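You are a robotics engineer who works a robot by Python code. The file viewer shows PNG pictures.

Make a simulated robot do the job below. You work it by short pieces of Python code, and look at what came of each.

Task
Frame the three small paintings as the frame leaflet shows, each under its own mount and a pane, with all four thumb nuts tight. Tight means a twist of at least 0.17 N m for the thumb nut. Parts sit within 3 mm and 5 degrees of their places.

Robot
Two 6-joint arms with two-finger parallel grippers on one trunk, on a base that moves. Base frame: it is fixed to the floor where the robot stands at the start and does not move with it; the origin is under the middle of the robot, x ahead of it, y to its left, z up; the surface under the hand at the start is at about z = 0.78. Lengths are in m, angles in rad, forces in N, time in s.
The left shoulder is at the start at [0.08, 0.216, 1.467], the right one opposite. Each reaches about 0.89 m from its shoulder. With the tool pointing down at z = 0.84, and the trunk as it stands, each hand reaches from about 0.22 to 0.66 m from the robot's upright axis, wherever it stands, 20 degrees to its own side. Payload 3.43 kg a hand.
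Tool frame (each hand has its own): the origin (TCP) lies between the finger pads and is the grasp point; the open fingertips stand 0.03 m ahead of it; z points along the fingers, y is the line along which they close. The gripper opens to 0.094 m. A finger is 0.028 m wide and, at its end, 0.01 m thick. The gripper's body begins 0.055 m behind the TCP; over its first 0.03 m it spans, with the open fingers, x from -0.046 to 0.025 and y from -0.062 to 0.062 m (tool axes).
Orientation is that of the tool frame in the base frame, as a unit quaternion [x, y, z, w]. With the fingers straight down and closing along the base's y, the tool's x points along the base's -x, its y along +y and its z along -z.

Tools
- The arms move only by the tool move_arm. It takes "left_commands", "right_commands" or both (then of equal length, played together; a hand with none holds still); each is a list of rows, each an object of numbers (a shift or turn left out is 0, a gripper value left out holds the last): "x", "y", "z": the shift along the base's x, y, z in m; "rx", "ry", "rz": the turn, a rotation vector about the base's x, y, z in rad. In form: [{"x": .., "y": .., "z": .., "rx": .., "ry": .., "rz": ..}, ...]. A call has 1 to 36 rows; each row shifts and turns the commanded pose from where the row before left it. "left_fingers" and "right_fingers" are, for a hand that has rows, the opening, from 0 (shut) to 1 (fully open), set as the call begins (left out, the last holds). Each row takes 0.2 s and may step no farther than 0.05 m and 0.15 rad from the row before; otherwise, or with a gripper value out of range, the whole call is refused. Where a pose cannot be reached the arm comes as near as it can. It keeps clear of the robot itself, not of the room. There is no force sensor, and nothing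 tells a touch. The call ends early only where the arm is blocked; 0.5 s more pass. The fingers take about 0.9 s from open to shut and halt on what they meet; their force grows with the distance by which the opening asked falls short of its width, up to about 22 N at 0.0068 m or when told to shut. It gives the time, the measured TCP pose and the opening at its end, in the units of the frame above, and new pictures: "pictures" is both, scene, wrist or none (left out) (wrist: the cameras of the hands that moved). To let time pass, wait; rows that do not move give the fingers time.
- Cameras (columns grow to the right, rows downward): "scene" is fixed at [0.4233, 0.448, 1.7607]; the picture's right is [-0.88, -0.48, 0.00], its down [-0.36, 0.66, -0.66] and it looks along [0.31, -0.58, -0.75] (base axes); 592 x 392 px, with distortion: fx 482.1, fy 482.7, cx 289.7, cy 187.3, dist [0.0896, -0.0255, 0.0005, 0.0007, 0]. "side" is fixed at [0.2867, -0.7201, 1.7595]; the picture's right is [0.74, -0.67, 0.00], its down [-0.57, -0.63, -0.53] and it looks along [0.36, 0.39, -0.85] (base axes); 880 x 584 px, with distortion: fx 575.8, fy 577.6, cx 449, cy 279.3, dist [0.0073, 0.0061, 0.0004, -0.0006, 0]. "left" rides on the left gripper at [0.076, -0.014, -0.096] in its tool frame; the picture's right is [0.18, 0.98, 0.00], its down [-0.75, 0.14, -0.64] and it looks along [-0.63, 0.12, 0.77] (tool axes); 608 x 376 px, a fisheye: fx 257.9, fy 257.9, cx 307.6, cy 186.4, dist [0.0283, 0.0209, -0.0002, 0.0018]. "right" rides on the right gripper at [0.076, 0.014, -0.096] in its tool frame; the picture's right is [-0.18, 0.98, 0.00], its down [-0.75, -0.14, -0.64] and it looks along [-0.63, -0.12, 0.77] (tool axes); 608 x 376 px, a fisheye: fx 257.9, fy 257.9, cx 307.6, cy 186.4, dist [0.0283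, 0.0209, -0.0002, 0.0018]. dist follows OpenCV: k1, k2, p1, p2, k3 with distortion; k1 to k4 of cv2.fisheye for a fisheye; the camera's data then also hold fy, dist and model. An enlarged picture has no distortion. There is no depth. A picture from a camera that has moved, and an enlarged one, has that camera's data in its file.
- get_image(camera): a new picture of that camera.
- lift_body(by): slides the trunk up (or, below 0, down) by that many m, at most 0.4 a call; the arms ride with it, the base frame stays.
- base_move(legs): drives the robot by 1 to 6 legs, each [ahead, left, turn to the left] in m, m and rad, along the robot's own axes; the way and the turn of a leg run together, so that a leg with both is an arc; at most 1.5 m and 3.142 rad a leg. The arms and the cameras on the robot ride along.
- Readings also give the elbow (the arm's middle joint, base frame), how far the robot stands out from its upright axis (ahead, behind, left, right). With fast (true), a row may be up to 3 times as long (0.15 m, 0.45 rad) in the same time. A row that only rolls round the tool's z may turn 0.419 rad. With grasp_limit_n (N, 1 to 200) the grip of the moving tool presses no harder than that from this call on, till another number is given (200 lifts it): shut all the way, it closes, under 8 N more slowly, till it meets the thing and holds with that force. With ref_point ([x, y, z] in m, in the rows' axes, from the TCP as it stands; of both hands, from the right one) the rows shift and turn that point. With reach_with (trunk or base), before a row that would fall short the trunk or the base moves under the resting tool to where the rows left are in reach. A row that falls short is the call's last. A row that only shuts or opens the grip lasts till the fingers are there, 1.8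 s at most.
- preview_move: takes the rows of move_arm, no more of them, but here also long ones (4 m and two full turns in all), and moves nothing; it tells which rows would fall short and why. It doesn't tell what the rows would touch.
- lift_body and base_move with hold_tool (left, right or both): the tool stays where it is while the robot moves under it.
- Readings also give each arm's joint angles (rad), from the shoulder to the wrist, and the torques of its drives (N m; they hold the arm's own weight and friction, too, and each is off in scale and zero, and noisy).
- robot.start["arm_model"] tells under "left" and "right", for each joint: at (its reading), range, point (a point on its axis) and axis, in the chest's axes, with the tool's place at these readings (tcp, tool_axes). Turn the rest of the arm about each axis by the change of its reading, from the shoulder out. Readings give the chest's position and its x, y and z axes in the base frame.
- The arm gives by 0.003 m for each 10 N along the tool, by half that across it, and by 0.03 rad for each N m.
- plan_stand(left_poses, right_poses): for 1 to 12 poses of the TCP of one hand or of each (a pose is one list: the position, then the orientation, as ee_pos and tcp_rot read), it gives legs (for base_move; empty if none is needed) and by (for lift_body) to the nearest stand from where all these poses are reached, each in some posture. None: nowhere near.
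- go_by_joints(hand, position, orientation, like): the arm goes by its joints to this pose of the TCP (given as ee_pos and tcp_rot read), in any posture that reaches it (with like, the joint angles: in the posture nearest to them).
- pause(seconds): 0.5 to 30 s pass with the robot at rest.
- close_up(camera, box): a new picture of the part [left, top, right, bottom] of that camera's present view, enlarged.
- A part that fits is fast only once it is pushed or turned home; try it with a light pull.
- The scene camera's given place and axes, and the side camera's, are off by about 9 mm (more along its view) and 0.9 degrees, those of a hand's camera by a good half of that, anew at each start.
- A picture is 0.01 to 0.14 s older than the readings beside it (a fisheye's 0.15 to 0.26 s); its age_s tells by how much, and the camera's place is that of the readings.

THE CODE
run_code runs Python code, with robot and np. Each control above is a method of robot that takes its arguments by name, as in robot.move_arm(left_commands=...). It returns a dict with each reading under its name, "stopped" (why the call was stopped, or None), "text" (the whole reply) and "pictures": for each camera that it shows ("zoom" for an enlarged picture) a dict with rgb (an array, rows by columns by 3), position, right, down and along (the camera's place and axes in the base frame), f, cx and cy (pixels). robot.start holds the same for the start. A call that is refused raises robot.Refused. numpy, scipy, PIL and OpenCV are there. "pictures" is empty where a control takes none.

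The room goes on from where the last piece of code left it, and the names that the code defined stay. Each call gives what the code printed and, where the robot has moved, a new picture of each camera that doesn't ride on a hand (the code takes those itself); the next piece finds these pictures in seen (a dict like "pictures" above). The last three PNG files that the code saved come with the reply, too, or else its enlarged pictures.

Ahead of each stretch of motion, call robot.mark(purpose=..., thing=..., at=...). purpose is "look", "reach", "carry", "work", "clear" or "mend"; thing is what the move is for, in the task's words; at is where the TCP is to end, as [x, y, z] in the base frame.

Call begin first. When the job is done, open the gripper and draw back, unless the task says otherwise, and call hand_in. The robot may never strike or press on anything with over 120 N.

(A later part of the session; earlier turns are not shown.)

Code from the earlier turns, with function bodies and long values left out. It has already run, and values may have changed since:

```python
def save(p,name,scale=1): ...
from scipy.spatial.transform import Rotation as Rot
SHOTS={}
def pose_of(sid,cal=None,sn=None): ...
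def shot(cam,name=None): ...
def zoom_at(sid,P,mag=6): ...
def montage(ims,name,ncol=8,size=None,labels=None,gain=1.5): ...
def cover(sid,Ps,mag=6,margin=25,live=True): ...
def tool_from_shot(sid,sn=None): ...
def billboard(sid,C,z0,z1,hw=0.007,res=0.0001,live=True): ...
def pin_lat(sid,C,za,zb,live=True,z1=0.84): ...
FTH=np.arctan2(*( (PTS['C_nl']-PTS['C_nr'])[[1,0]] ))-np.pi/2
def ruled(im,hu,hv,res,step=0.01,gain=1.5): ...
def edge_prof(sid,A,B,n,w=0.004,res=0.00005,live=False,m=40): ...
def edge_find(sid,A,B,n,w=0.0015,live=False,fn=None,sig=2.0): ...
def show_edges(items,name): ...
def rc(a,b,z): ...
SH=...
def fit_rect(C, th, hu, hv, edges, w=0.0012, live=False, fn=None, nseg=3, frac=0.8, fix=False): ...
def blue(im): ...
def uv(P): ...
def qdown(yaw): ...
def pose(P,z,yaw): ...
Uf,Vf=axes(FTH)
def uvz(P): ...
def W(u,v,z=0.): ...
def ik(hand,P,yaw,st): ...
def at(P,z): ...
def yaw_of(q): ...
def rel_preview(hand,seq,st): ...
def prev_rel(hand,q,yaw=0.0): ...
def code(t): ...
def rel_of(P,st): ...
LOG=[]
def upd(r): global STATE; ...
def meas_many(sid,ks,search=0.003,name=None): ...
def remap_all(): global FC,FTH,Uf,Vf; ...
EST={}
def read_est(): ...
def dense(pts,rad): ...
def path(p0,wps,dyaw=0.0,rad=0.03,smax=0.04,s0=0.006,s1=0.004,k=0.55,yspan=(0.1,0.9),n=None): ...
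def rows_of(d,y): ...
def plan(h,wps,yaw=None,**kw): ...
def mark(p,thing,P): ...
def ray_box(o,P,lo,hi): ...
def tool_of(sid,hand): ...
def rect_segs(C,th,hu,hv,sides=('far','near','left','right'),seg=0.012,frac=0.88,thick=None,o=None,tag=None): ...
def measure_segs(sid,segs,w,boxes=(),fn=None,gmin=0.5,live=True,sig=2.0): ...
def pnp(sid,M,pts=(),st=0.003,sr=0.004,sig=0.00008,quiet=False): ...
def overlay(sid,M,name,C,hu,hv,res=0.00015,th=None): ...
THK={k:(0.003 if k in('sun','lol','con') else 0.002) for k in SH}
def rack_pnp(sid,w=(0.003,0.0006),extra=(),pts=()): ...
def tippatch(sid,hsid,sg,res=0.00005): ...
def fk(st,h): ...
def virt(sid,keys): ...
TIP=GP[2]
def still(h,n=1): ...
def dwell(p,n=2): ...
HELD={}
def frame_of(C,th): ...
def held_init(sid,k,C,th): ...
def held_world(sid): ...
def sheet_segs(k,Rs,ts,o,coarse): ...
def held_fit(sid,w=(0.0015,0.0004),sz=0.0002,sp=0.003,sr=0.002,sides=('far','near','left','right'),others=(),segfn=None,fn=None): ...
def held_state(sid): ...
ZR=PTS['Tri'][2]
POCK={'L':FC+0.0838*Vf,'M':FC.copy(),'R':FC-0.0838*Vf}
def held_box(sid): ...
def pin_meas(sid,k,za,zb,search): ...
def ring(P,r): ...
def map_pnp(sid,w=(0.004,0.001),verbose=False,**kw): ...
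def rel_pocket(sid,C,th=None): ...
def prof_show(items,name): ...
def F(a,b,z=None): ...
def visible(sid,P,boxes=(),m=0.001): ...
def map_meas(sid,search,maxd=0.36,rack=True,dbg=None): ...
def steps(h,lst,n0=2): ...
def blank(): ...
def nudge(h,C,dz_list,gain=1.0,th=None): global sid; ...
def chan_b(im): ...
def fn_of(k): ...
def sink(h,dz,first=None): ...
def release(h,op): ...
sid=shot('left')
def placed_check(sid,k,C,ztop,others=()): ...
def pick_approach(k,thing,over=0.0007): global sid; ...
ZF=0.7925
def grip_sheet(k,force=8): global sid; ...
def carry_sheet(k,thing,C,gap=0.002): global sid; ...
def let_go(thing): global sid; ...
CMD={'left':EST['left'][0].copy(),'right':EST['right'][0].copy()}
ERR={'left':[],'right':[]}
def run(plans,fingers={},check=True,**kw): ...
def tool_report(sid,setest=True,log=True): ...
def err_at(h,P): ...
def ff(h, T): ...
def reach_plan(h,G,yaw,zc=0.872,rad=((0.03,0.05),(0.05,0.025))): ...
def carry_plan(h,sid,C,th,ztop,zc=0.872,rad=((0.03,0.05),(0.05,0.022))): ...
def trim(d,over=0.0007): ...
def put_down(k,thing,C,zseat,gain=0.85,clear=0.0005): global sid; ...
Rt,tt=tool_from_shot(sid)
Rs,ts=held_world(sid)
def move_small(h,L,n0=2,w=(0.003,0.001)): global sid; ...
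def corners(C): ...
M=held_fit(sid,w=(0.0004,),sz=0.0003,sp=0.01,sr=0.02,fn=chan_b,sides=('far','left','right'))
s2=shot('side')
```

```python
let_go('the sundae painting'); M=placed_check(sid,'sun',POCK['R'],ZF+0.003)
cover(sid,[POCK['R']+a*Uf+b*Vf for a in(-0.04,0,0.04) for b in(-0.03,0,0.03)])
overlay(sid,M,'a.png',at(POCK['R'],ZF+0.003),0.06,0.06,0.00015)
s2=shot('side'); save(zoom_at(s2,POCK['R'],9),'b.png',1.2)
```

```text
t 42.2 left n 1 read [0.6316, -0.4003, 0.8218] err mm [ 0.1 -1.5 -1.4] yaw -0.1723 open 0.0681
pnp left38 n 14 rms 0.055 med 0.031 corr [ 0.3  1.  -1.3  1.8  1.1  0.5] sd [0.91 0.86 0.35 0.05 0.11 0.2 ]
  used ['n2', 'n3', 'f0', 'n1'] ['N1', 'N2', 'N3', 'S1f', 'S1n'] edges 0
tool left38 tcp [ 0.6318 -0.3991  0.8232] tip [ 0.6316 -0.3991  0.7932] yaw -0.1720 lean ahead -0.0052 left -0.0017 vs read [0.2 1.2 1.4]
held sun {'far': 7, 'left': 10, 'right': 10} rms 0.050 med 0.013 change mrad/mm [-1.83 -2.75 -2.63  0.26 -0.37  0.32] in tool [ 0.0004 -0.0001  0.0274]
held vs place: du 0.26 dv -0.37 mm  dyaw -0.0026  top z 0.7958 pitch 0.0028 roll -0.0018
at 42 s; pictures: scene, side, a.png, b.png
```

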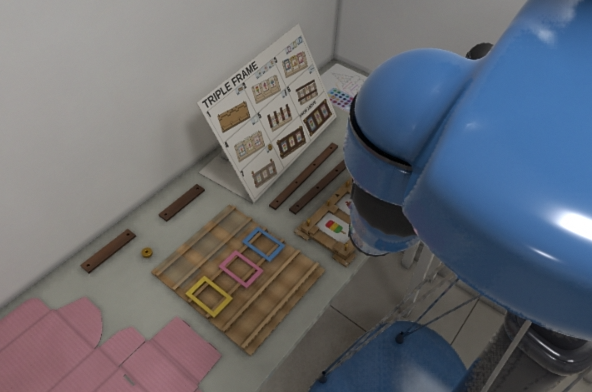

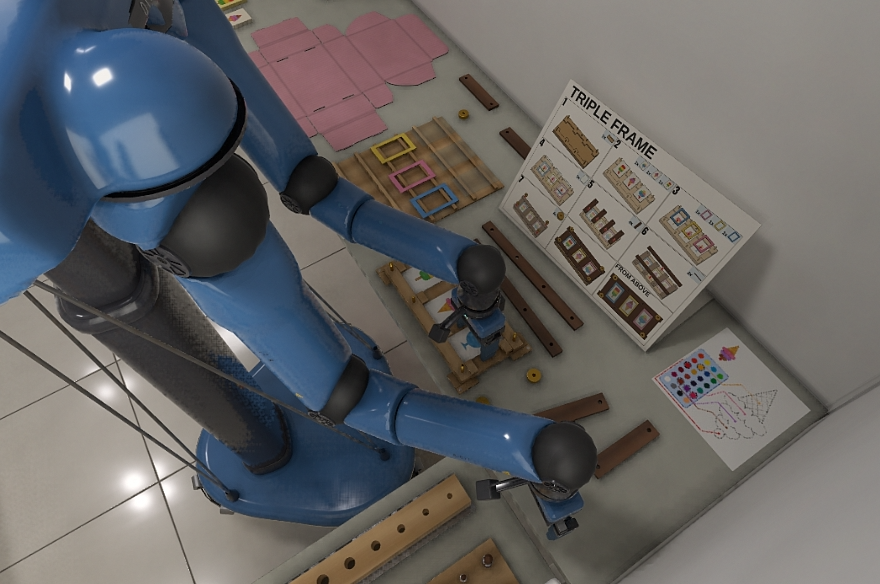

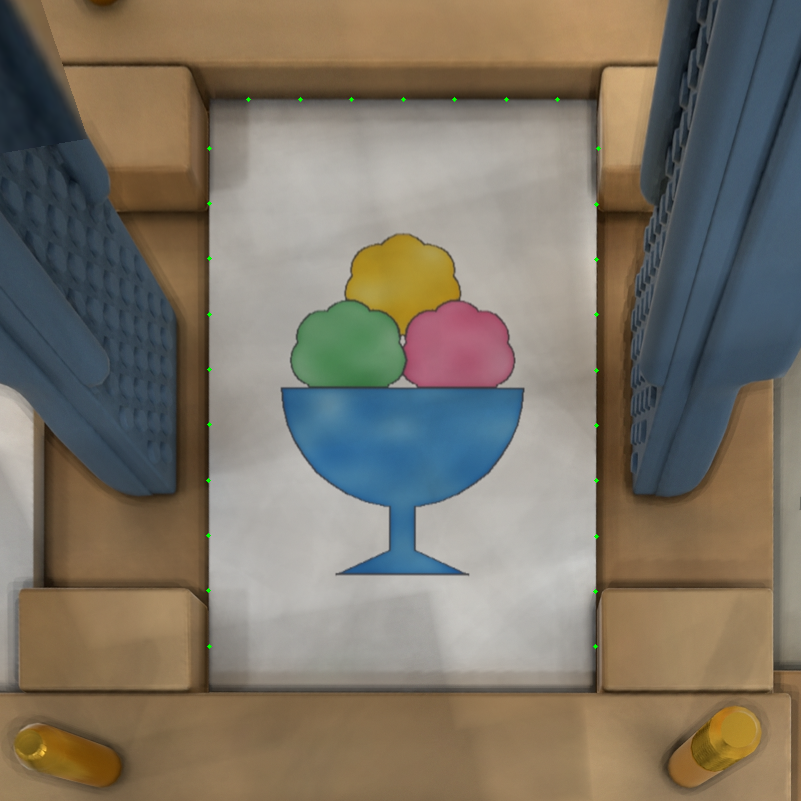

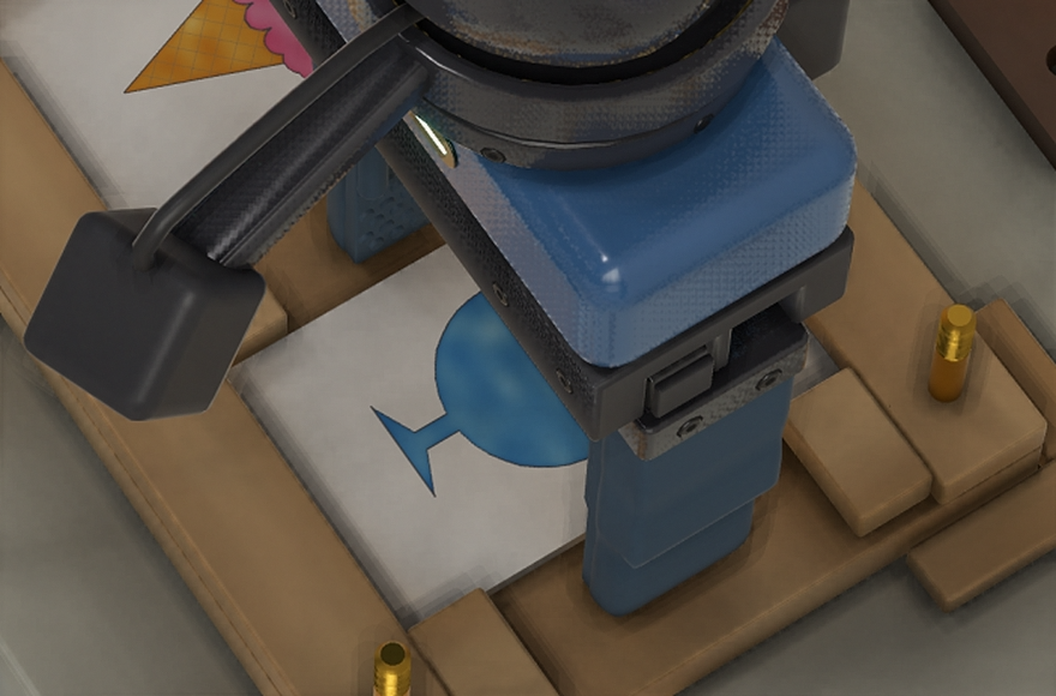

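```python
it=[]
for s,b,nm in(('left20',83.8,'L'),('left27',0,'M'),('left38',-83.8,'R')):
    it+=[(s,F(-42,b+30),F(-33,b+30),Vf,nm+' near left'),(s,F(-42,b-30),F(-33,b-30),-Vf,nm+' near right'),(s,F(33,b+30),F(42,b+30),Vf,nm+' far left'),(s,F(33,b-30),F(42,b-30),-Vf,nm+' far right'),
         (s,F(-45,b-20),F(-45,b+20),-Uf,nm+' near'),(s,F(45,b-20),F(45,b+20),Uf,nm+' far')]
def prof_show(items,name,live=False,w=0.004):
    ims=[];lab=[]
    for s,A,B,n,l in items:
        a,im=edge_prof(s,A,B,n,w,res=w/320,m=50,live=live); im=im.copy()*1.3
        for k in np.arange(0,641,320*0.001/w): im[-5:,int(k)]=(255,0,0)
        im[-12:,320]=(0,255,0); ims.append(im); lab.append(l)
    montage(ims,name,2,None,lab,gain=1.2)
prof_show(it,'a.png')
```

```text
at 42 s; pictures: a.png
```

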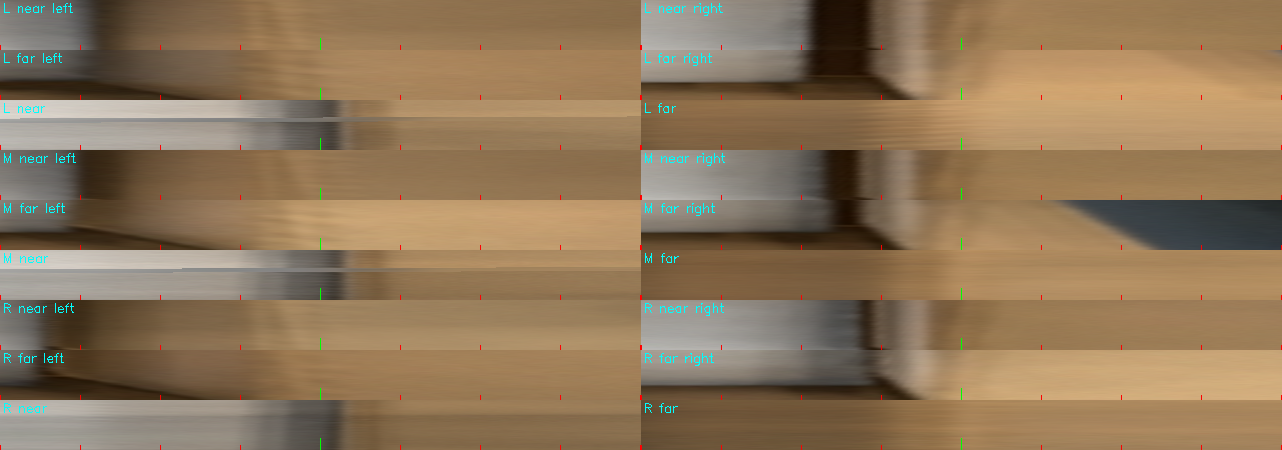

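```python
ERR['left'].append((EST['left'][0].copy(),EST['left'][0]-CMD['left']))
d=pick_approach('blu','the blue mount')
save(SHOTS[sid]['pic'],'a.png',1.5)
o=pose_of(sid)[1]; C=SH['blu']
prof_show([(sid,C-0.04445*Uf-0.02*Vf,C-0.04445*Uf+0.02*Vf,-Uf,'near'),(sid,C+0.0335*Uf-0.015*Vf,C+0.0335*Uf+0.015*Vf,-Uf,'far inner')],'b.png',live=True)
print((o-C)@Uf,(o-C)@Vf,o[2]-C[2])
```

```text
t 45.5 left n 16 read [0.7926, -0.1034, 0.8236] err mm [ 0.4  0.2 -0.8] yaw -0.1723 open 0.0681
pnp left40 n 49 rms 0.102 med 0.032 corr [ 0.6  2.1 -0.1  0.8  1.1  0.8] sd [0.22 0.86 0.26 0.04 0.04 0.03]
  used ['f0'] ['C_fl', 'LA0', 'LB0', 'LB1'] edges 40
tool left40 tcp [ 0.7913 -0.1038  0.8247] tip [ 0.7912 -0.1038  0.7947] yaw -0.1722 lean ahead -0.0059 left -0.0019 vs read [-1.3 -0.4  1.1]
tip vs sheet: du 0.08 dv 0.01 dz -0.08 dyaw -0.0032
-0.07471367372136078 -0.017078605884300168 0.12656265812645484
at 46 s; pictures: scene, side, a.png, b.png
```

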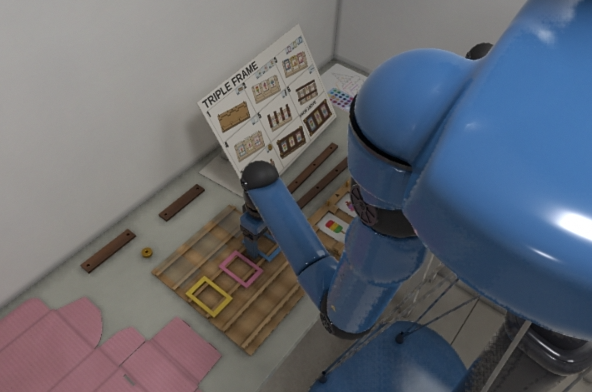

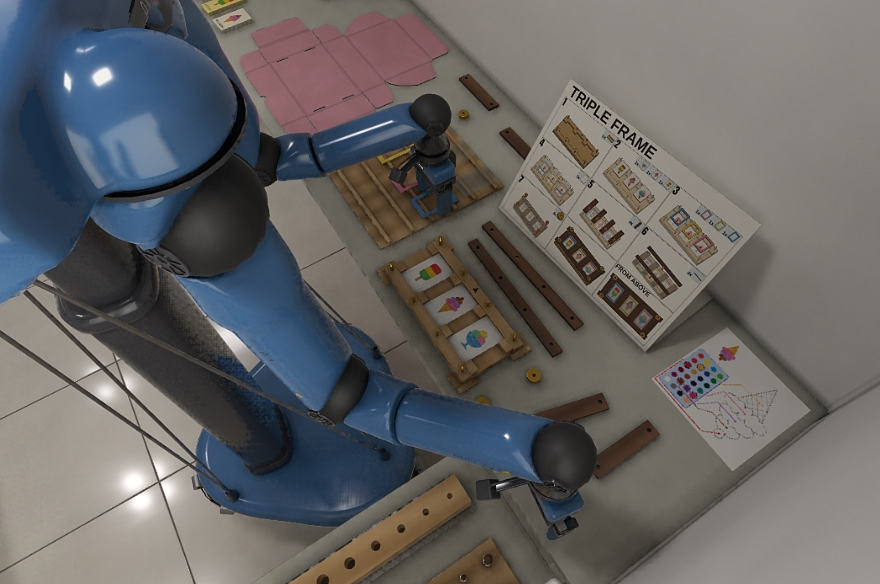

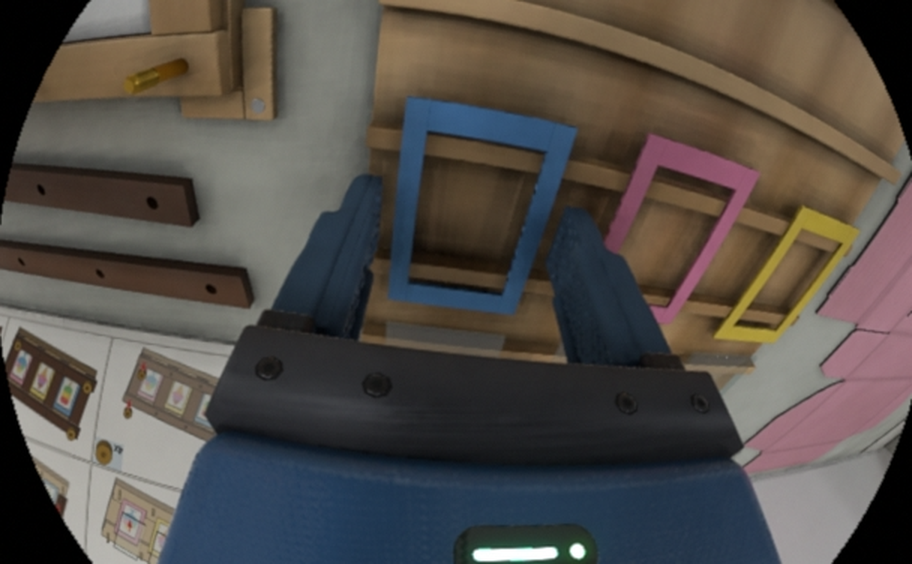

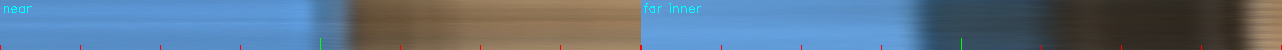

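```python
for k in('yel','pin','blu'): THK[k]=0.0019
def chroma(im): return 300*(im+4)/(im+4).sum(-1,keepdims=True)
def fn_of(k):
    if k in('sun','lol','con'): return chan_b
    if k[0]=='g': return blue
    return chroma
def sheet_segs(k,Rs,ts,o,coarse):
    out=[]
    for A,B,n,tag in rect_segs(np.zeros(3),0,0.04445,0.02897,seg=0.008,frac=0.93):
        dz=np.array([0,0,-THK[k]]) if (o-(ts+Rs@A))@(Rs@n)>0 else np.zeros(3)
        out.append((A+dz,B+dz,n,tag))
    return out
def trim_at_mouth(k,C,gain=0.8,gap_to=0.0007):
    ts,yw,p,r=held_state(sid); e=(C-ts)*gain; gap=ts[2]-THK[k]-ZR-abs(p)*0.045-abs(r)*0.029; dz=-max(0,gap-gap_to)*1e3
    move_small('left',[[e@Uf*1e3,e@Vf*1e3,dz/2,(FTH-yw)*0.6],[0,0,dz/2]])
    M=held_fit(sid,w=(0.0004,),sz=0.0001,sp=0.002,sr=0.001,fn=fn_of(k)); rel_pocket(sid,C); return M
def off_of(C):
    ts,yw,p,r=held_state(sid); d=ts-C; return max(abs(d@Uf)+abs(yw-FTH)*0.029,abs(d@Vf)+abs(yw-FTH)*0.0445)
grip_sheet('blu'); M=carry_sheet('blu','the blue mount',POCK['L'],gap=0.0028)
overlay(sid,M,'a.png',at(POCK['L'],held_state(sid)[0][2]),0.06,0.06,0.00015); print(off_of(POCK['L']))
```

```text
t 47.1 left n 1 read [0.7912, -0.1048, 0.8227] err mm [ 0. -1. -2.] yaw -0.1723 open 0.0575
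pnp left41 n 35 rms 0.066 med 0.033 corr [-0.1 -0.6 -0.2  0.1  1.7  1. ] sd [0.28 0.89 0.28 0.04 0.07 0.04]
  used ['f0'] ['C_fl', 'LA0', 'LB0', 'LB1'] edges 26
tool left41 tcp [ 0.7904 -0.1036  0.8243] tip [ 0.7902 -0.1036  0.7944] yaw -0.1722 lean ahead -0.0053 left -0.0013 vs read [-0.8  1.2  1.6]
held blu {'far': 7, 'near': 7, 'left': 5, 'right': 3} rms 0.012 med 0.008 change mrad/mm [ 0.8   0.05 -5.49 -0.3   0.04  0.23] in tool [-0.0006  0.      0.0273]
t 49.8 left n 13 read [0.6578, -0.2337, 0.8316] err mm [ 0.1 -0.3 -1.8] yaw -0.1621 open 0.0576
pnp left42 n 16 rms 0.032 med 0.022 corr [-0.3  2.6 -0.3 -0.4  0.8  0.4] sd [0.54 1.04 0.27 0.05 0.05 0.07]
  used ['n0', 'n2', 'f0', 'f2', 'f3', 'n1'] ['C_nl', 'LA2', 'LA3', 'LB3', 'Tri'] edges 0
tool left42 tcp [ 0.6582 -0.2335  0.8329] tip [ 0.658  -0.2335  0.8029] yaw -0.1626 lean ahead -0.0043 left -0.0003 vs read [0.4 0.2 1.3]
held blu {'far': 7, 'near': 7, 'left': 5, 'right': 3} rms 0.014 med 0.009 change mrad/mm [-0.55  1.    0.34 -0.01 -0.03  0.05] in tool [-0.0005 -0.      0.0273]
held vs place: du -0.72 dv -0.25 mm  dyaw 0.0049  top z 0.8057 pitch -0.0001 roll 0.0013
0.000860506181394701
at 50 s; pictures: scene, side, a.png
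```

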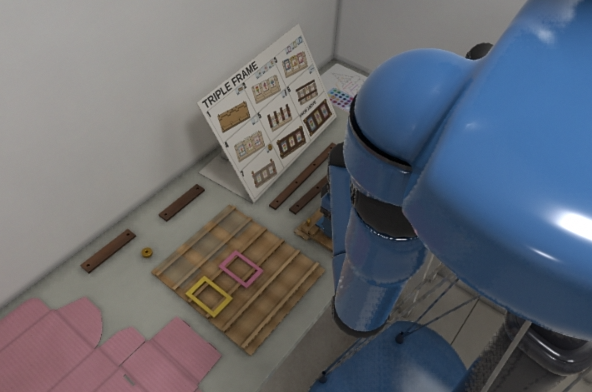

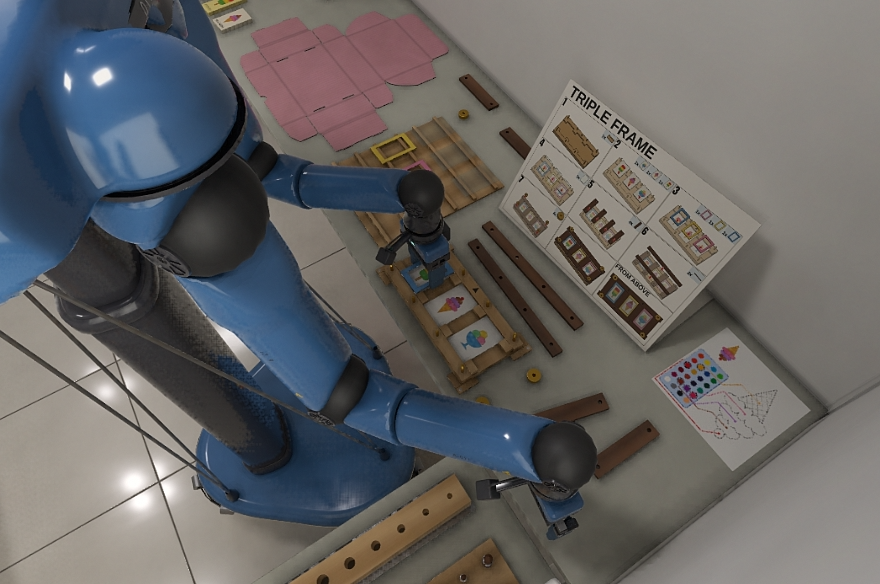

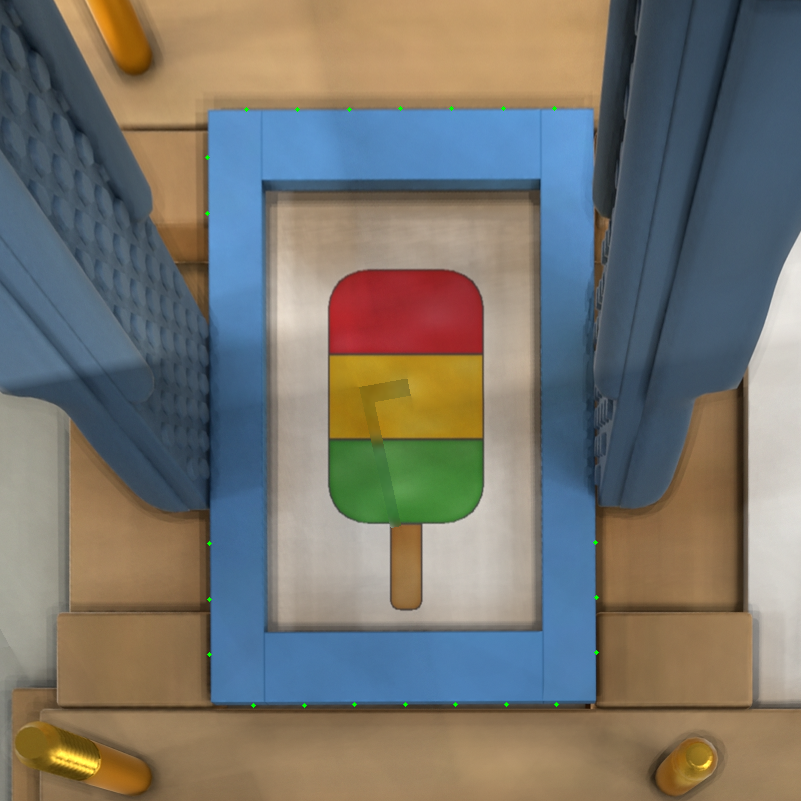

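```python
def trim_at_mouth(k,C,gain=0.75,gap_to=0.0007):
    ts,yw,p,r=held_state(sid); e=(C-ts)*gain; gap=ts[2]-THK[k]-ZR-abs(p)*0.045-abs(r)*0.029; dz=-max(0,gap-gap_to)*1e3
    dy=(FTH-yw)*0.6 if abs(FTH-yw)>0.006 else 0
    move_small('left',[[e@Uf*1e3,e@Vf*1e3,dz/2,dy],[0,0,dz/2]])
    M=held_fit(sid,w=(0.0004,),sz=0.0001,sp=0.002,sr=0.001,fn=fn_of(k)); rel_pocket(sid,C); return M
def seat(k,C,zseat,gain=0.5,clear=0.0004):
    ts,yw,_,_=held_state(sid); e=(C-ts)*gain; tip=EST['left'][0][2]-TIP
    low=min(tip,ts[2]-THK[k]); dz=(zseat+clear-low)*1e3
    L=[[e@Uf*1e3,e@Vf*1e3,-0.8],[0,0,-1.0]]; rest=dz+1.8; n=max(1,int(np.ceil(-rest/2.0))); L+=[[0,0,rest/n]]*n
    move_small('left',L)
    M=held_fit(sid,w=(0.0004,),sz=0.0003,sp=0.005,sr=0.005,sides=('far','left','right'),fn=fn_of(k)); rel_pocket(sid,C)
    ts,yw,p,r=held_state(sid)
    cover(sid,[ts+a*Uf+b*Vf for a in(-0.04,0,0.04) for b in(-0.03,0,0.03)])
    overlay(sid,M,'a.png',at(C,ts[2]),0.06,0.06,0.00015)
    return sum(m['tag']=='far' for m in M)>=6 and abs(p)<0.02 and abs(r)<0.02 and ts[2]-THK[k]-zseat<0.0022 and np.linalg.norm((ts-C)[:2])<0.0012
def insert(k,C,zseat):
    for i in range(2):
        if off_of(C)<(0.0003 if i==0 else 0.0005): break
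        trim_at_mouth(k,C)
    if off_of(C)>0.00055: print('not centred'); return False
    return seat(k,C,zseat)
ok=insert('blu',POCK['L'],ZF+0.003); print(ok)
```

```text
t 50.7 left n 4 read [0.659, -0.2345, 0.8307] err mm [ 0.4 -1.1 -0.7] yaw -0.1621 open 0.0576
pnp left43 n 16 rms 0.033 med 0.024 corr [ 0.6  0.5 -0.3  0.5  0.7  1.3] sd [0.53 0.97 0.28 0.05 0.05 0.08]
  used ['n0', 'n2', 'f0', 'f2', 'f3', 'n1'] ['C_nl', 'LA2', 'LA3', 'LB3', 'Tri'] edges 0
tool left43 tcp [ 0.659  -0.2333  0.8313] tip [ 0.6588 -0.2333  0.8014] yaw -0.1628 lean ahead -0.0038 left -0.0010 vs read [-0.   1.2  0.6]
cmd [ 0.54  0.19 -1.51] 0.0000 got [ 0.76  0.31 -1.59] -0.0002 [-0.707, -0.002, 0.0, 1.824, 0.002, -1.822, 0.885] [-0.27, 8.66, 0.55, 7.83, 0.05, -0.21, 0.05]
held blu {'far': 7, 'near': 7, 'left': 5, 'right': 3} rms 0.012 med 0.009 change mrad/mm [ 0.07  0.71  0.16  0.03  0.03 -0.  ] in tool [-0.0006 -0.      0.0273]
held vs place: du 0.07 dv 0.09 mm  dyaw 0.0049  top z 0.8041 pitch -0.0003 roll 0.0006
t 52.1 left n 6 read [0.6598, -0.2339, 0.8243] err mm [ 1.  -0.5 -1.6] yaw -0.1641 open 0.0576
pnp left44 n 15 rms 0.078 med 0.042 corr [-2.3 -0.6 -0.2  0.7  1.7  0.5] sd [0.58 1.01 0.43 0.08 0.07 0.09]
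  used ['n0', 'n2', 'f2', 'f3', 'n1'] ['C_nl', 'LA2', 'LA3', 'LB3', 'Tri'] edges 0
tool left44 tcp [ 0.6592 -0.2329  0.8261] tip [ 0.6592 -0.2329  0.7961] yaw -0.1631 lean ahead -0.0012 left -0.0010 vs read [-0.6  1.   1.8]
cmd [-0.03 -0.04 -5.46] 0.0000 got [ 0.28  0.46 -5.22] -0.0003 [-0.707, -0.003, 0.0, 1.81, 0.002, -1.806, 0.883] [-0.24, 8.77, 0.68, 7.19, 0.06, -0.21, 0.03]
held blu {'far': 7, 'left': 5, 'right': 3} rms 0.023 med 0.006 change mrad/mm [-0.81 -0.36 -0.97  0.09 -0.02 -0.06] in tool [-0.0007 -0.      0.0273]
held vs place: du 0.43 dv 0.53 mm  dyaw 0.0036  top z 0.7988 pitch 0.0027 roll -0.0002
True
at 52 s; pictures: scene, side, a.png
```

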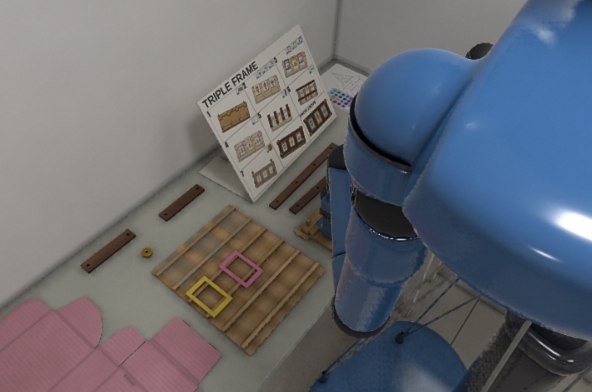

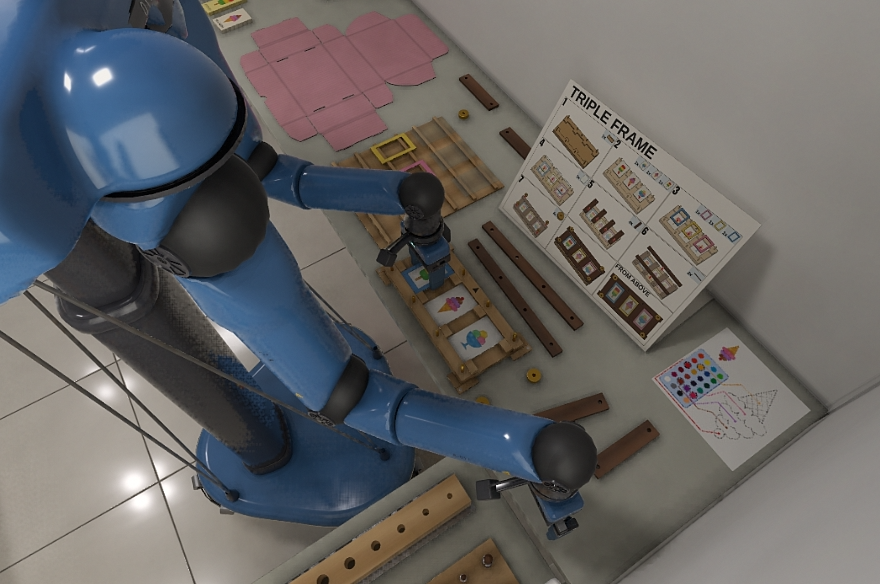

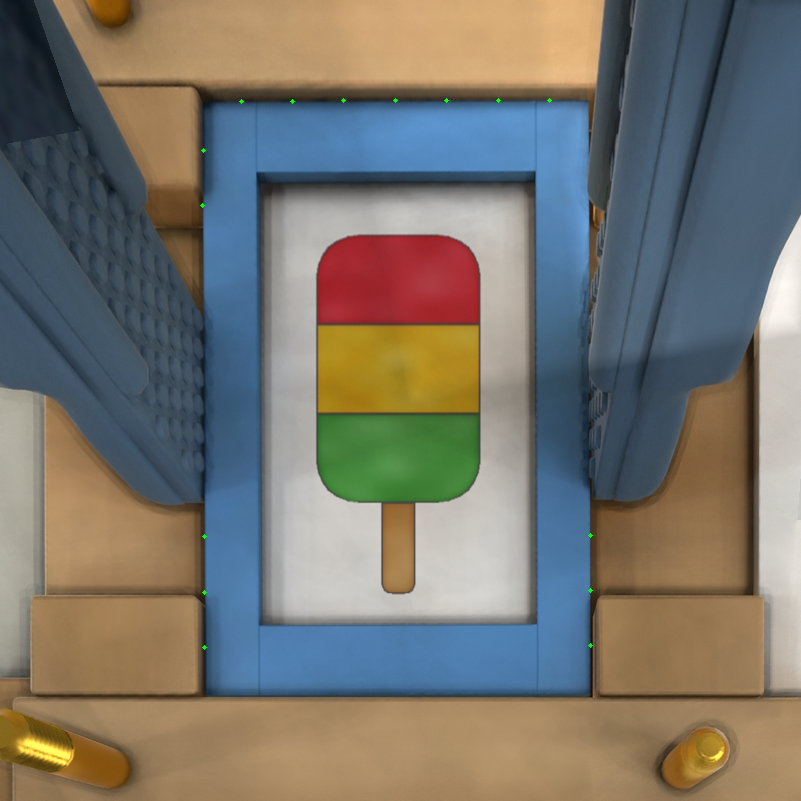

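```python
let_go('the blue mount'); placed_check(sid,'blu',POCK['L'],ZF+0.0049)
d=pick_approach('yel','the yellow mount',over=0.0005)
s2=shot('side'); save(zoom_at(s2,POCK['L'],7),'b.png',1.0)
if not(-0.0011<d[2]<0.0001) or abs(d@Uf)>0.003 or abs(d@Vf)>0.002: trim(d,0.0005)
grip_sheet('yel'); M=carry_sheet('yel','the yellow mount',POCK['M'],gap=0.0028)
overlay(sid,M,'a.png',at(POCK['M'],held_state(sid)[0][2]),0.06,0.06,0.00015); print(off_of(POCK['M']))
```

```text
t 52.9 left n 1 read [0.6599, -0.2339, 0.8239] err mm [ 0.7 -1.  -2.2] yaw -0.1641 open 0.0675
pnp left45 n 13 rms 0.069 med 0.037 corr [-1.2  0.4 -0.1  0.6  1.6  0.8] sd [0.74 1.01 0.46 0.09 0.11 0.13]
  used ['n0', 'n2', 'f2', 'f3', 'n1'] ['C_nl', 'LA2', 'LA3', 'LB3'] edges 0
tool left45 tcp [ 0.6592 -0.233   0.826 ] tip [ 0.6592 -0.233   0.796 ] yaw -0.1629 lean ahead -0.0028 left 0.0001 vs read [-0.7  0.9  2.1]
held blu {'far': 7, 'left': 10, 'right': 10} rms 0.026 med 0.013 change mrad/mm [ 0.42 -2.59  2.83  0.01  0.36  0.95] in tool [-0.0003 -0.0001  0.0277]
held vs place: du 0.01 dv 0.36 mm  dyaw 0.0028  top z 0.7983 pitch 0.0026 roll 0.0004
t 56.4 left n 17 read [0.8253, 0.0736, 0.8222] err mm [ 1.  -0.6 -1.8] yaw -0.1723 open 0.0675
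pnp left46 n 43 rms 0.087 med 0.037 corr [0.1 6.5 8.2 0.3 0.5 0.3] sd [0.48 0.85 0.46 0.08 0.04 0.07]
  used [] [] edges 43
tool left46 tcp [0.8238 0.0732 0.8227] tip [0.8235 0.0732 0.7927] yaw -0.1636 lean ahead -0.0098 left -0.0006 vs read [-1.5 -0.4  0.5]
tip vs sheet: du 0.22 dv -0.24 dz -2.04 dyaw 0.0056
t 56.9 left n 1 read [0.8247, 0.0724, 0.8251] err mm [ 1.3 -1.1  0.8] yaw -0.1723 open 0.0675
t 58.4 left n 1 read [0.8241, 0.0726, 0.8235] err mm [ 0.7 -0.9 -0.8] yaw -0.1723 open 0.0574
pnp left48 n 29 rms 0.122 med 0.032 corr [ 0.6  0.6  0.1  0.5 -1.2  0.4] sd [0.61 1.06 0.64 0.15 0.15 0.18]
  used [] [] edges 29
tool left48 tcp [0.8251 0.0724 0.8234] tip [0.825  0.0724 0.7934] yaw -0.1710 lean ahead -0.0043 left -0.0001 vs read [ 1.  -0.2 -0.1]
held yel {'far': 7, 'near': 7, 'left': 5, 'right': 3} rms 0.038 med 0.019 change mrad/mm [ 0.66  3.07 -0.36  1.55 -0.84 -0.61] in tool [ 0.0003 -0.0001  0.0272]
t 62.5 left n 20 read [0.6463, -0.3175, 0.8323] err mm [0.1 0.4 1.9] yaw -0.1703 open 0.0574
pnp left49 n 13 rms 0.098 med 0.032 corr [ 1.   1.7  0.3 -0.5  1.3  0.5] sd [0.45 1.26 0.48 0.07 0.08 0.05]
  used ['n0', 'n2', 'n3', 'f0', 'f1', 'f3', 'n1'] ['C_nl', 'N1', 'Tri'] edges 0
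tool left49 tcp [ 0.6447 -0.3166  0.8324] tip [ 0.6445 -0.3166  0.8024] yaw -0.1711 lean ahead -0.0052 left 0.0002 vs read [-1.6  0.9  0.1]
held yel {'far': 7, 'near': 7, 'left': 5, 'right': 3} rms 0.026 med 0.019 change mrad/mm [3.6  2.95 2.04 0.05 0.04 0.17] in tool [ 0.0002 -0.      0.027 ]
held vs place: du -0.78 dv -0.61 mm  dyaw 0.0019  top z 0.8054 pitch -0.0069 roll 0.0046
0.0008322903586727045
at 63 s; pictures: scene, side, b.png, a.png
```

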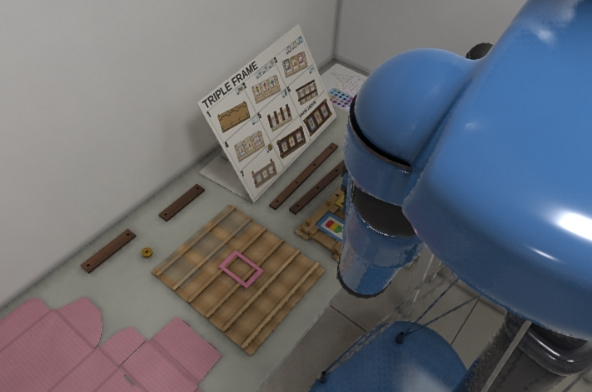

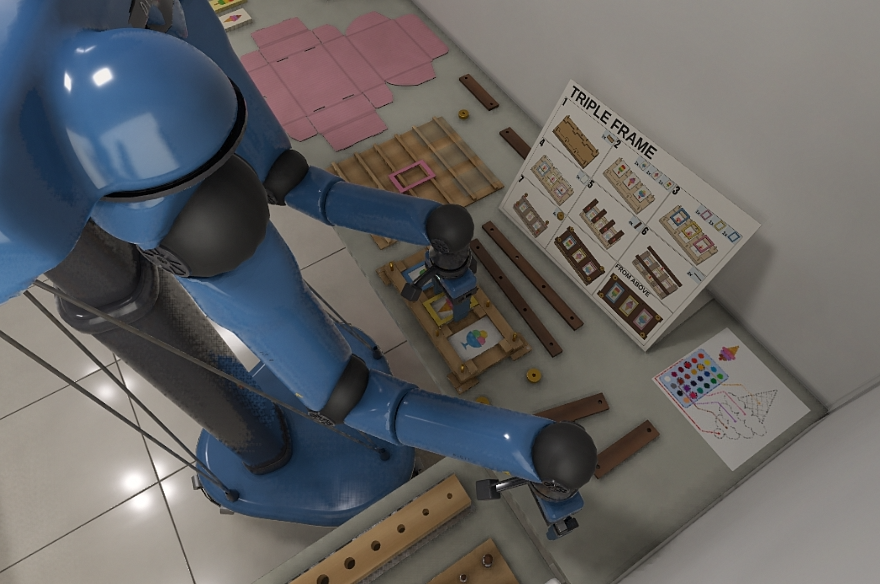

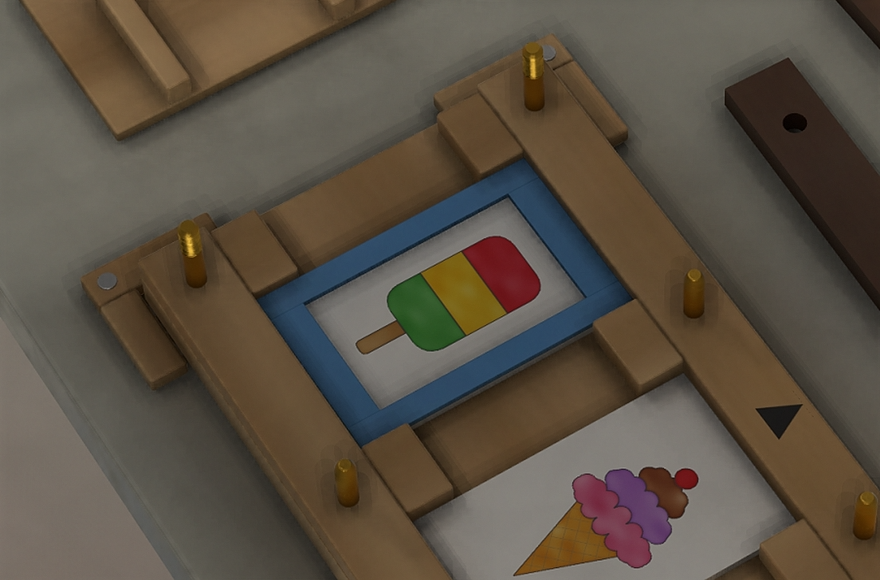

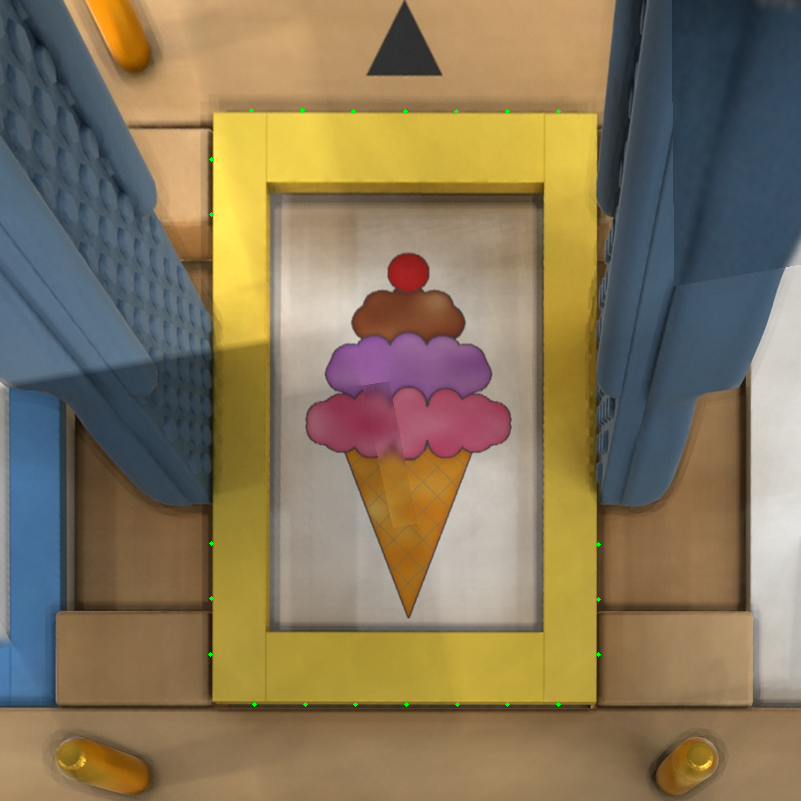

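```python
def fn_of(k):
    if k in('sun','lol','con'): return chan_b
    if k[0]=='g': return blue
    return {'yel':lambda im:(im[...,1:2]*1.6-im[...,2:3]-0.8*im[...,0:1]),'pin':lambda im:(im[...,0:1]+im[...,2:3])/2-im[...,1:2],'blu':lambda im:im[...,2:3]-im[...,0:1]}[k]
M=held_fit(sid,w=(0.0005,0.0004),sz=0.0004,sp=0.006,fn=fn_of('yel')); rel_pocket(sid,POCK['M'])
ok=insert('yel',POCK['M'],ZF+0.003); print(ok)
```

```text
held yel {'far': 7, 'near': 7, 'left': 5, 'right': 3} rms 0.017 med 0.009 change mrad/mm [-1.13 -3.13 -1.62  0.32  0.04 -0.67] in tool [-0.0001  0.      0.0277]
held vs place: du -0.47 dv -0.56 mm  dyaw 0.0002  top z 0.8047 pitch -0.0038 roll 0.0035
t 63.4 left n 4 read [0.6447, -0.3173, 0.8312] err mm [-0.2 -1.1 -0.9] yaw -0.1723 open 0.0574
pnp left50 n 15 rms 0.099 med 0.043 corr [ 1.  -1.3 -0.2  1.2  2.7  1.1] sd [0.49 1.17 0.52 0.07 0.08 0.05]
  used ['n0', 'n2', 'n3', 'f0', 'f1', 'f3', 'n1'] ['C_nl', 'LA3', 'N1', 'Tri'] edges 0
tool left50 tcp [ 0.6456 -0.316   0.8323] tip [ 0.6455 -0.316   0.8023] yaw -0.1716 lean ahead -0.0036 left -0.0002 vs read [0.9 1.3 1.1]
cmd [ 0.35  0.42 -0.32] 0.0000 got [ 0.88  0.74 -0.13] -0.0005 [-0.833, 0.187, 0.0, 1.597, 0.002, -1.784, 1.002] [-0.55, 12.28, 0.61, 7.64, -0.02, -0.23, 0.02]
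held yel {'far': 7, 'near': 7, 'left': 5, 'right': 3} rms 0.020 med 0.017 change mrad/mm [-0.64  0.23 -1.09 -0.04 -0.01  0.03] in tool [-0.0001  0.      0.0277]
held vs place: du 0.37 dv 0.17 mm  dyaw -0.0014  top z 0.8046 pitch -0.0024 roll 0.0024
t 64.9 left n 7 read [0.6465, -0.3176, 0.8248] err mm [ 1.2 -1.6 -1.1] yaw -0.1723 open 0.0574
pnp left51 n 11 rms 0.117 med 0.035 corr [-0.8  2.6 -0.4 -0.3  1.4  1. ] sd [0.47 1.33 0.5  0.06 0.09 0.05]
  used ['n0', 'n2', 'n3', 'f3', 'n1'] ['C_nl', 'N1', 'Tri'] edges 0
tool left51 tcp [ 0.6457 -0.316   0.8262] tip [ 0.6456 -0.316   0.7962] yaw -0.1710 lean ahead -0.0057 left -0.0002 vs read [-0.8  1.6  1.4]
cmd [-0.19 -0.09 -6.42] 0.0000 got [ 0.04 -0.03 -6.09] 0.0006 [-0.833, 0.185, 0.0, 1.58, 0.002, -1.766, 1.002] [-0.33, 11.82, 0.66, 7.87, 0.02, -0.2, 0.0]
held yel {'far': 7, 'left': 5, 'right': 3} rms 0.016 med 0.012 change mrad/mm [-1.36 -0.43  0.56  0.01  0.    0.02] in tool [-0.0001  0.      0.0277]
held vs place: du 0.43 dv 0.14 mm  dyaw -0.0002  top z 0.7985 pitch -0.0041 roll 0.0011
True
at 65 s; pictures: scene, side, a.png
```

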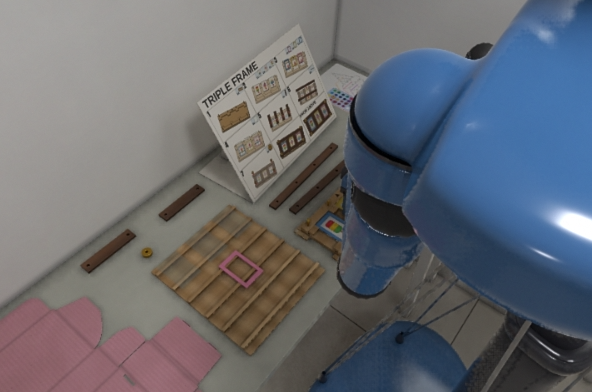

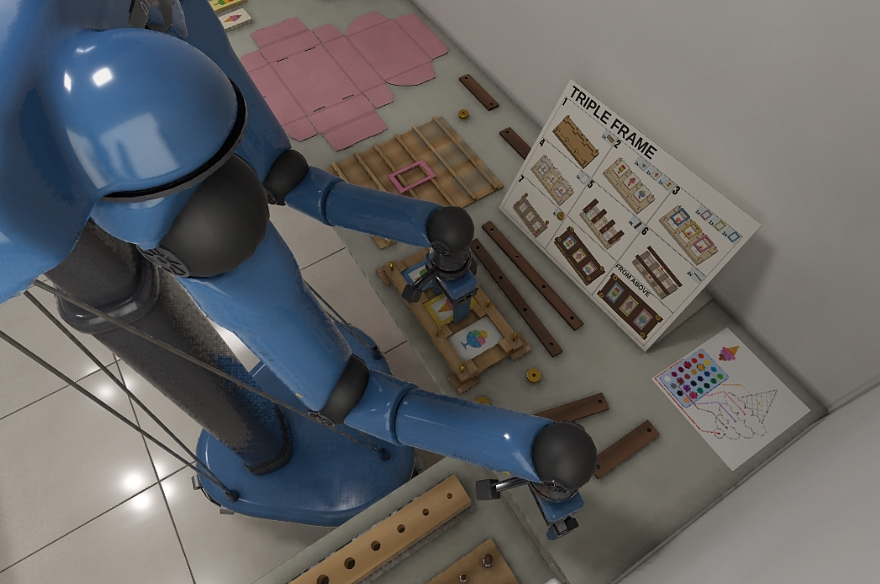

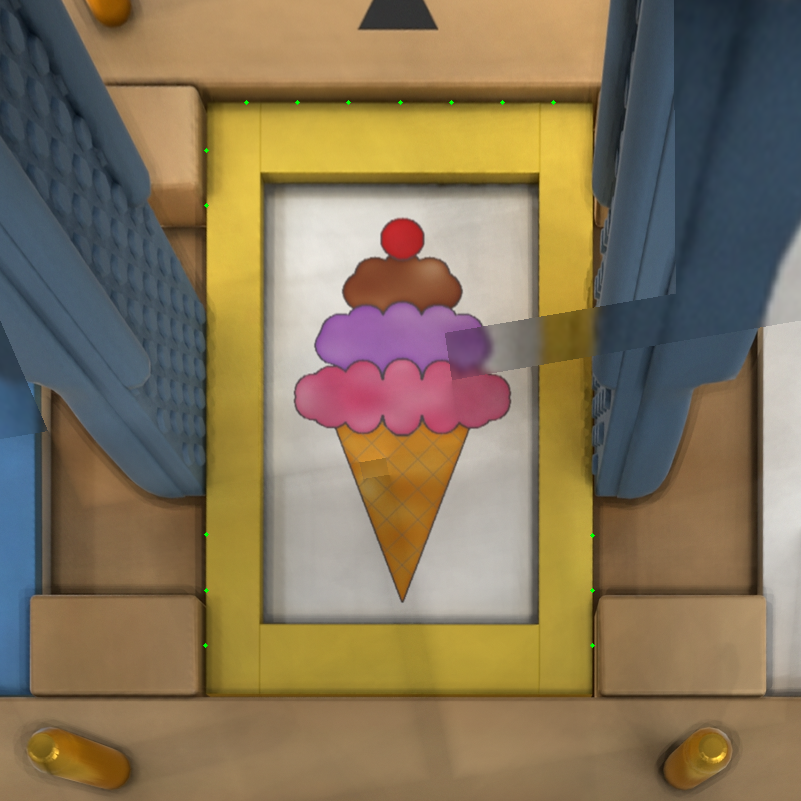

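```python
let_go('the yellow mount'); placed_check(sid,'yel',POCK['M'],ZF+0.0049)
d=pick_approach('pin','the pink mount',over=0.0005)
s2=shot('side'); save(zoom_at(s2,POCK['M'],7),'b.png',1.0)
if not(-0.0013<d[2]<0.0001) or abs(d@Uf)>0.003 or abs(d@Vf)>0.002: trim(d,0.0005)
grip_sheet('pin'); M=carry_sheet('pin','the pink mount',POCK['R'],gap=0.003)
M=held_fit(sid,w=(0.0004,),sz=0.0004,sp=0.006,fn=fn_of('pin')); rel_pocket(sid,POCK['R'])
overlay(sid,M,'a.png',at(POCK['R'],held_state(sid)[0][2]),0.06,0.06,0.00015); print(off_of(POCK['R']))
```

```text
t 65.7 left n 1 read [0.6466, -0.3178, 0.8245] err mm [ 1.  -1.8 -1.7] yaw -0.1723 open 0.0674
pnp left52 n 11 rms 0.113 med 0.036 corr [-1.   1.9 -0.4 -0.4  1.5  1.3] sd [0.46 1.28 0.5  0.06 0.09 0.05]
  used ['n0', 'n2', 'n3', 'f3', 'n1'] ['C_nl', 'N1', 'Tri'] edges 0
tool left52 tcp [ 0.6458 -0.3161  0.8262] tip [ 0.6456 -0.3161  0.7962] yaw -0.1711 lean ahead -0.0050 left -0.0000 vs read [-0.8  1.7  1.7]
held yel {'far': 7, 'left': 10, 'right': 10} rms 0.012 med 0.008 change mrad/mm [ 0.01 -0.73 -1.82  0.23  0.08  0.46] in tool [ 0.0002 -0.      0.0283]
held vs place: du 0.23 dv 0.08 mm  dyaw -0.0018  top z 0.7979 pitch 0.0007 roll 0.0000
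t 69.0 left n 16 read [0.8008, -0.0196, 0.8218] err mm [ 0.3 -0.8 -3.3] yaw -0.1723 open 0.0674
pnp left53 n 24 rms 0.074 med 0.064 corr [-2.5  2.5 -3.7  0.2  0.2  0.2] sd [0.67 1.2  0.54 0.08 0.07 0.12]
  used [] ['C_fl', 'LA0', 'LB0'] edges 18
tool left53 tcp [ 0.8006 -0.0184  0.8238] tip [ 0.8004 -0.0184  0.7939] yaw -0.1733 lean ahead -0.0058 left -0.0019 vs read [-0.2  1.2  2. ]
tip vs sheet: du 0.02 dv 0.73 dz -0.93 dyaw -0.0034
t 70.5 left n 1 read [0.8011, -0.0199, 0.822] err mm [ 0.7 -1.5 -1.8] yaw -0.1723 open 0.0577
pnp left55 n 10 rms 0.025 med 0.019 corr [-2.2 -0.1 -1.9 -0.4  0.4 -0.2] sd [0.83 1.58 1.15 0.26 0.29 0.23]
  used [] ['C_fl', 'LA0', 'LB0'] edges 4
tool left55 tcp [ 0.8003 -0.0185  0.8237] tip [ 0.8002 -0.0185  0.7937] yaw -0.1715 lean ahead -0.0030 left -0.0010 vs read [-0.8  1.4  1.7]
held pin {'far': 7, 'near': 7, 'left': 5, 'right': 3} rms 0.009 med 0.005 change mrad/mm [-0.36 -0.64 -4.45  0.25  0.63 -0.27] in tool [-0.0004  0.      0.0271]
t 74.4 left n 19 read [0.6301, -0.4006, 0.833] err mm [ 0.5 -1.6  0.9] yaw -0.1661 open 0.0574
pnp left56 n 16 rms 0.064 med 0.039 corr [2.2 0.1 0.5 0.4 1.8 0.5] sd [1.14 0.95 0.32 0.06 0.08 0.23]
  used ['n2', 'n3', 'f0', 'f1', 'f2', 'n1'] ['N1', 'N2', 'N3', 'S1f', 'S1n'] edges 0
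tool left56 tcp [ 0.6299 -0.3983  0.8337] tip [ 0.6298 -0.3982  0.8038] yaw -0.1653 lean ahead -0.0058 left 0.0019 vs read [-0.2  2.3  0.7]
held pin {'far': 7, 'near': 7, 'left': 5, 'right': 3} rms 0.012 med 0.007 change mrad/mm [-1.02 -0.61 -0.37  0.05  0.   -0.03] in tool [-0.0004  0.      0.0272]
held vs place: du -0.88 dv 0.23 mm  dyaw 0.0010  top z 0.8066 pitch -0.0015 roll 0.0015
held pin {'far': 7, 'near': 7, 'left': 5, 'right': 3} rms 0.008 med 0.004 change mrad/mm [-0.11  0.22 -0.06  0.01  0.   -0.01] in tool [-0.0005  0.      0.0272]
held vs place: du -0.88 dv 0.23 mm  dyaw 0.0010  top z 0.8066 pitch -0.0018 roll 0.0014
0.0009038109544801093
at 74 s; pictures: scene, side, b.png, a.png
```

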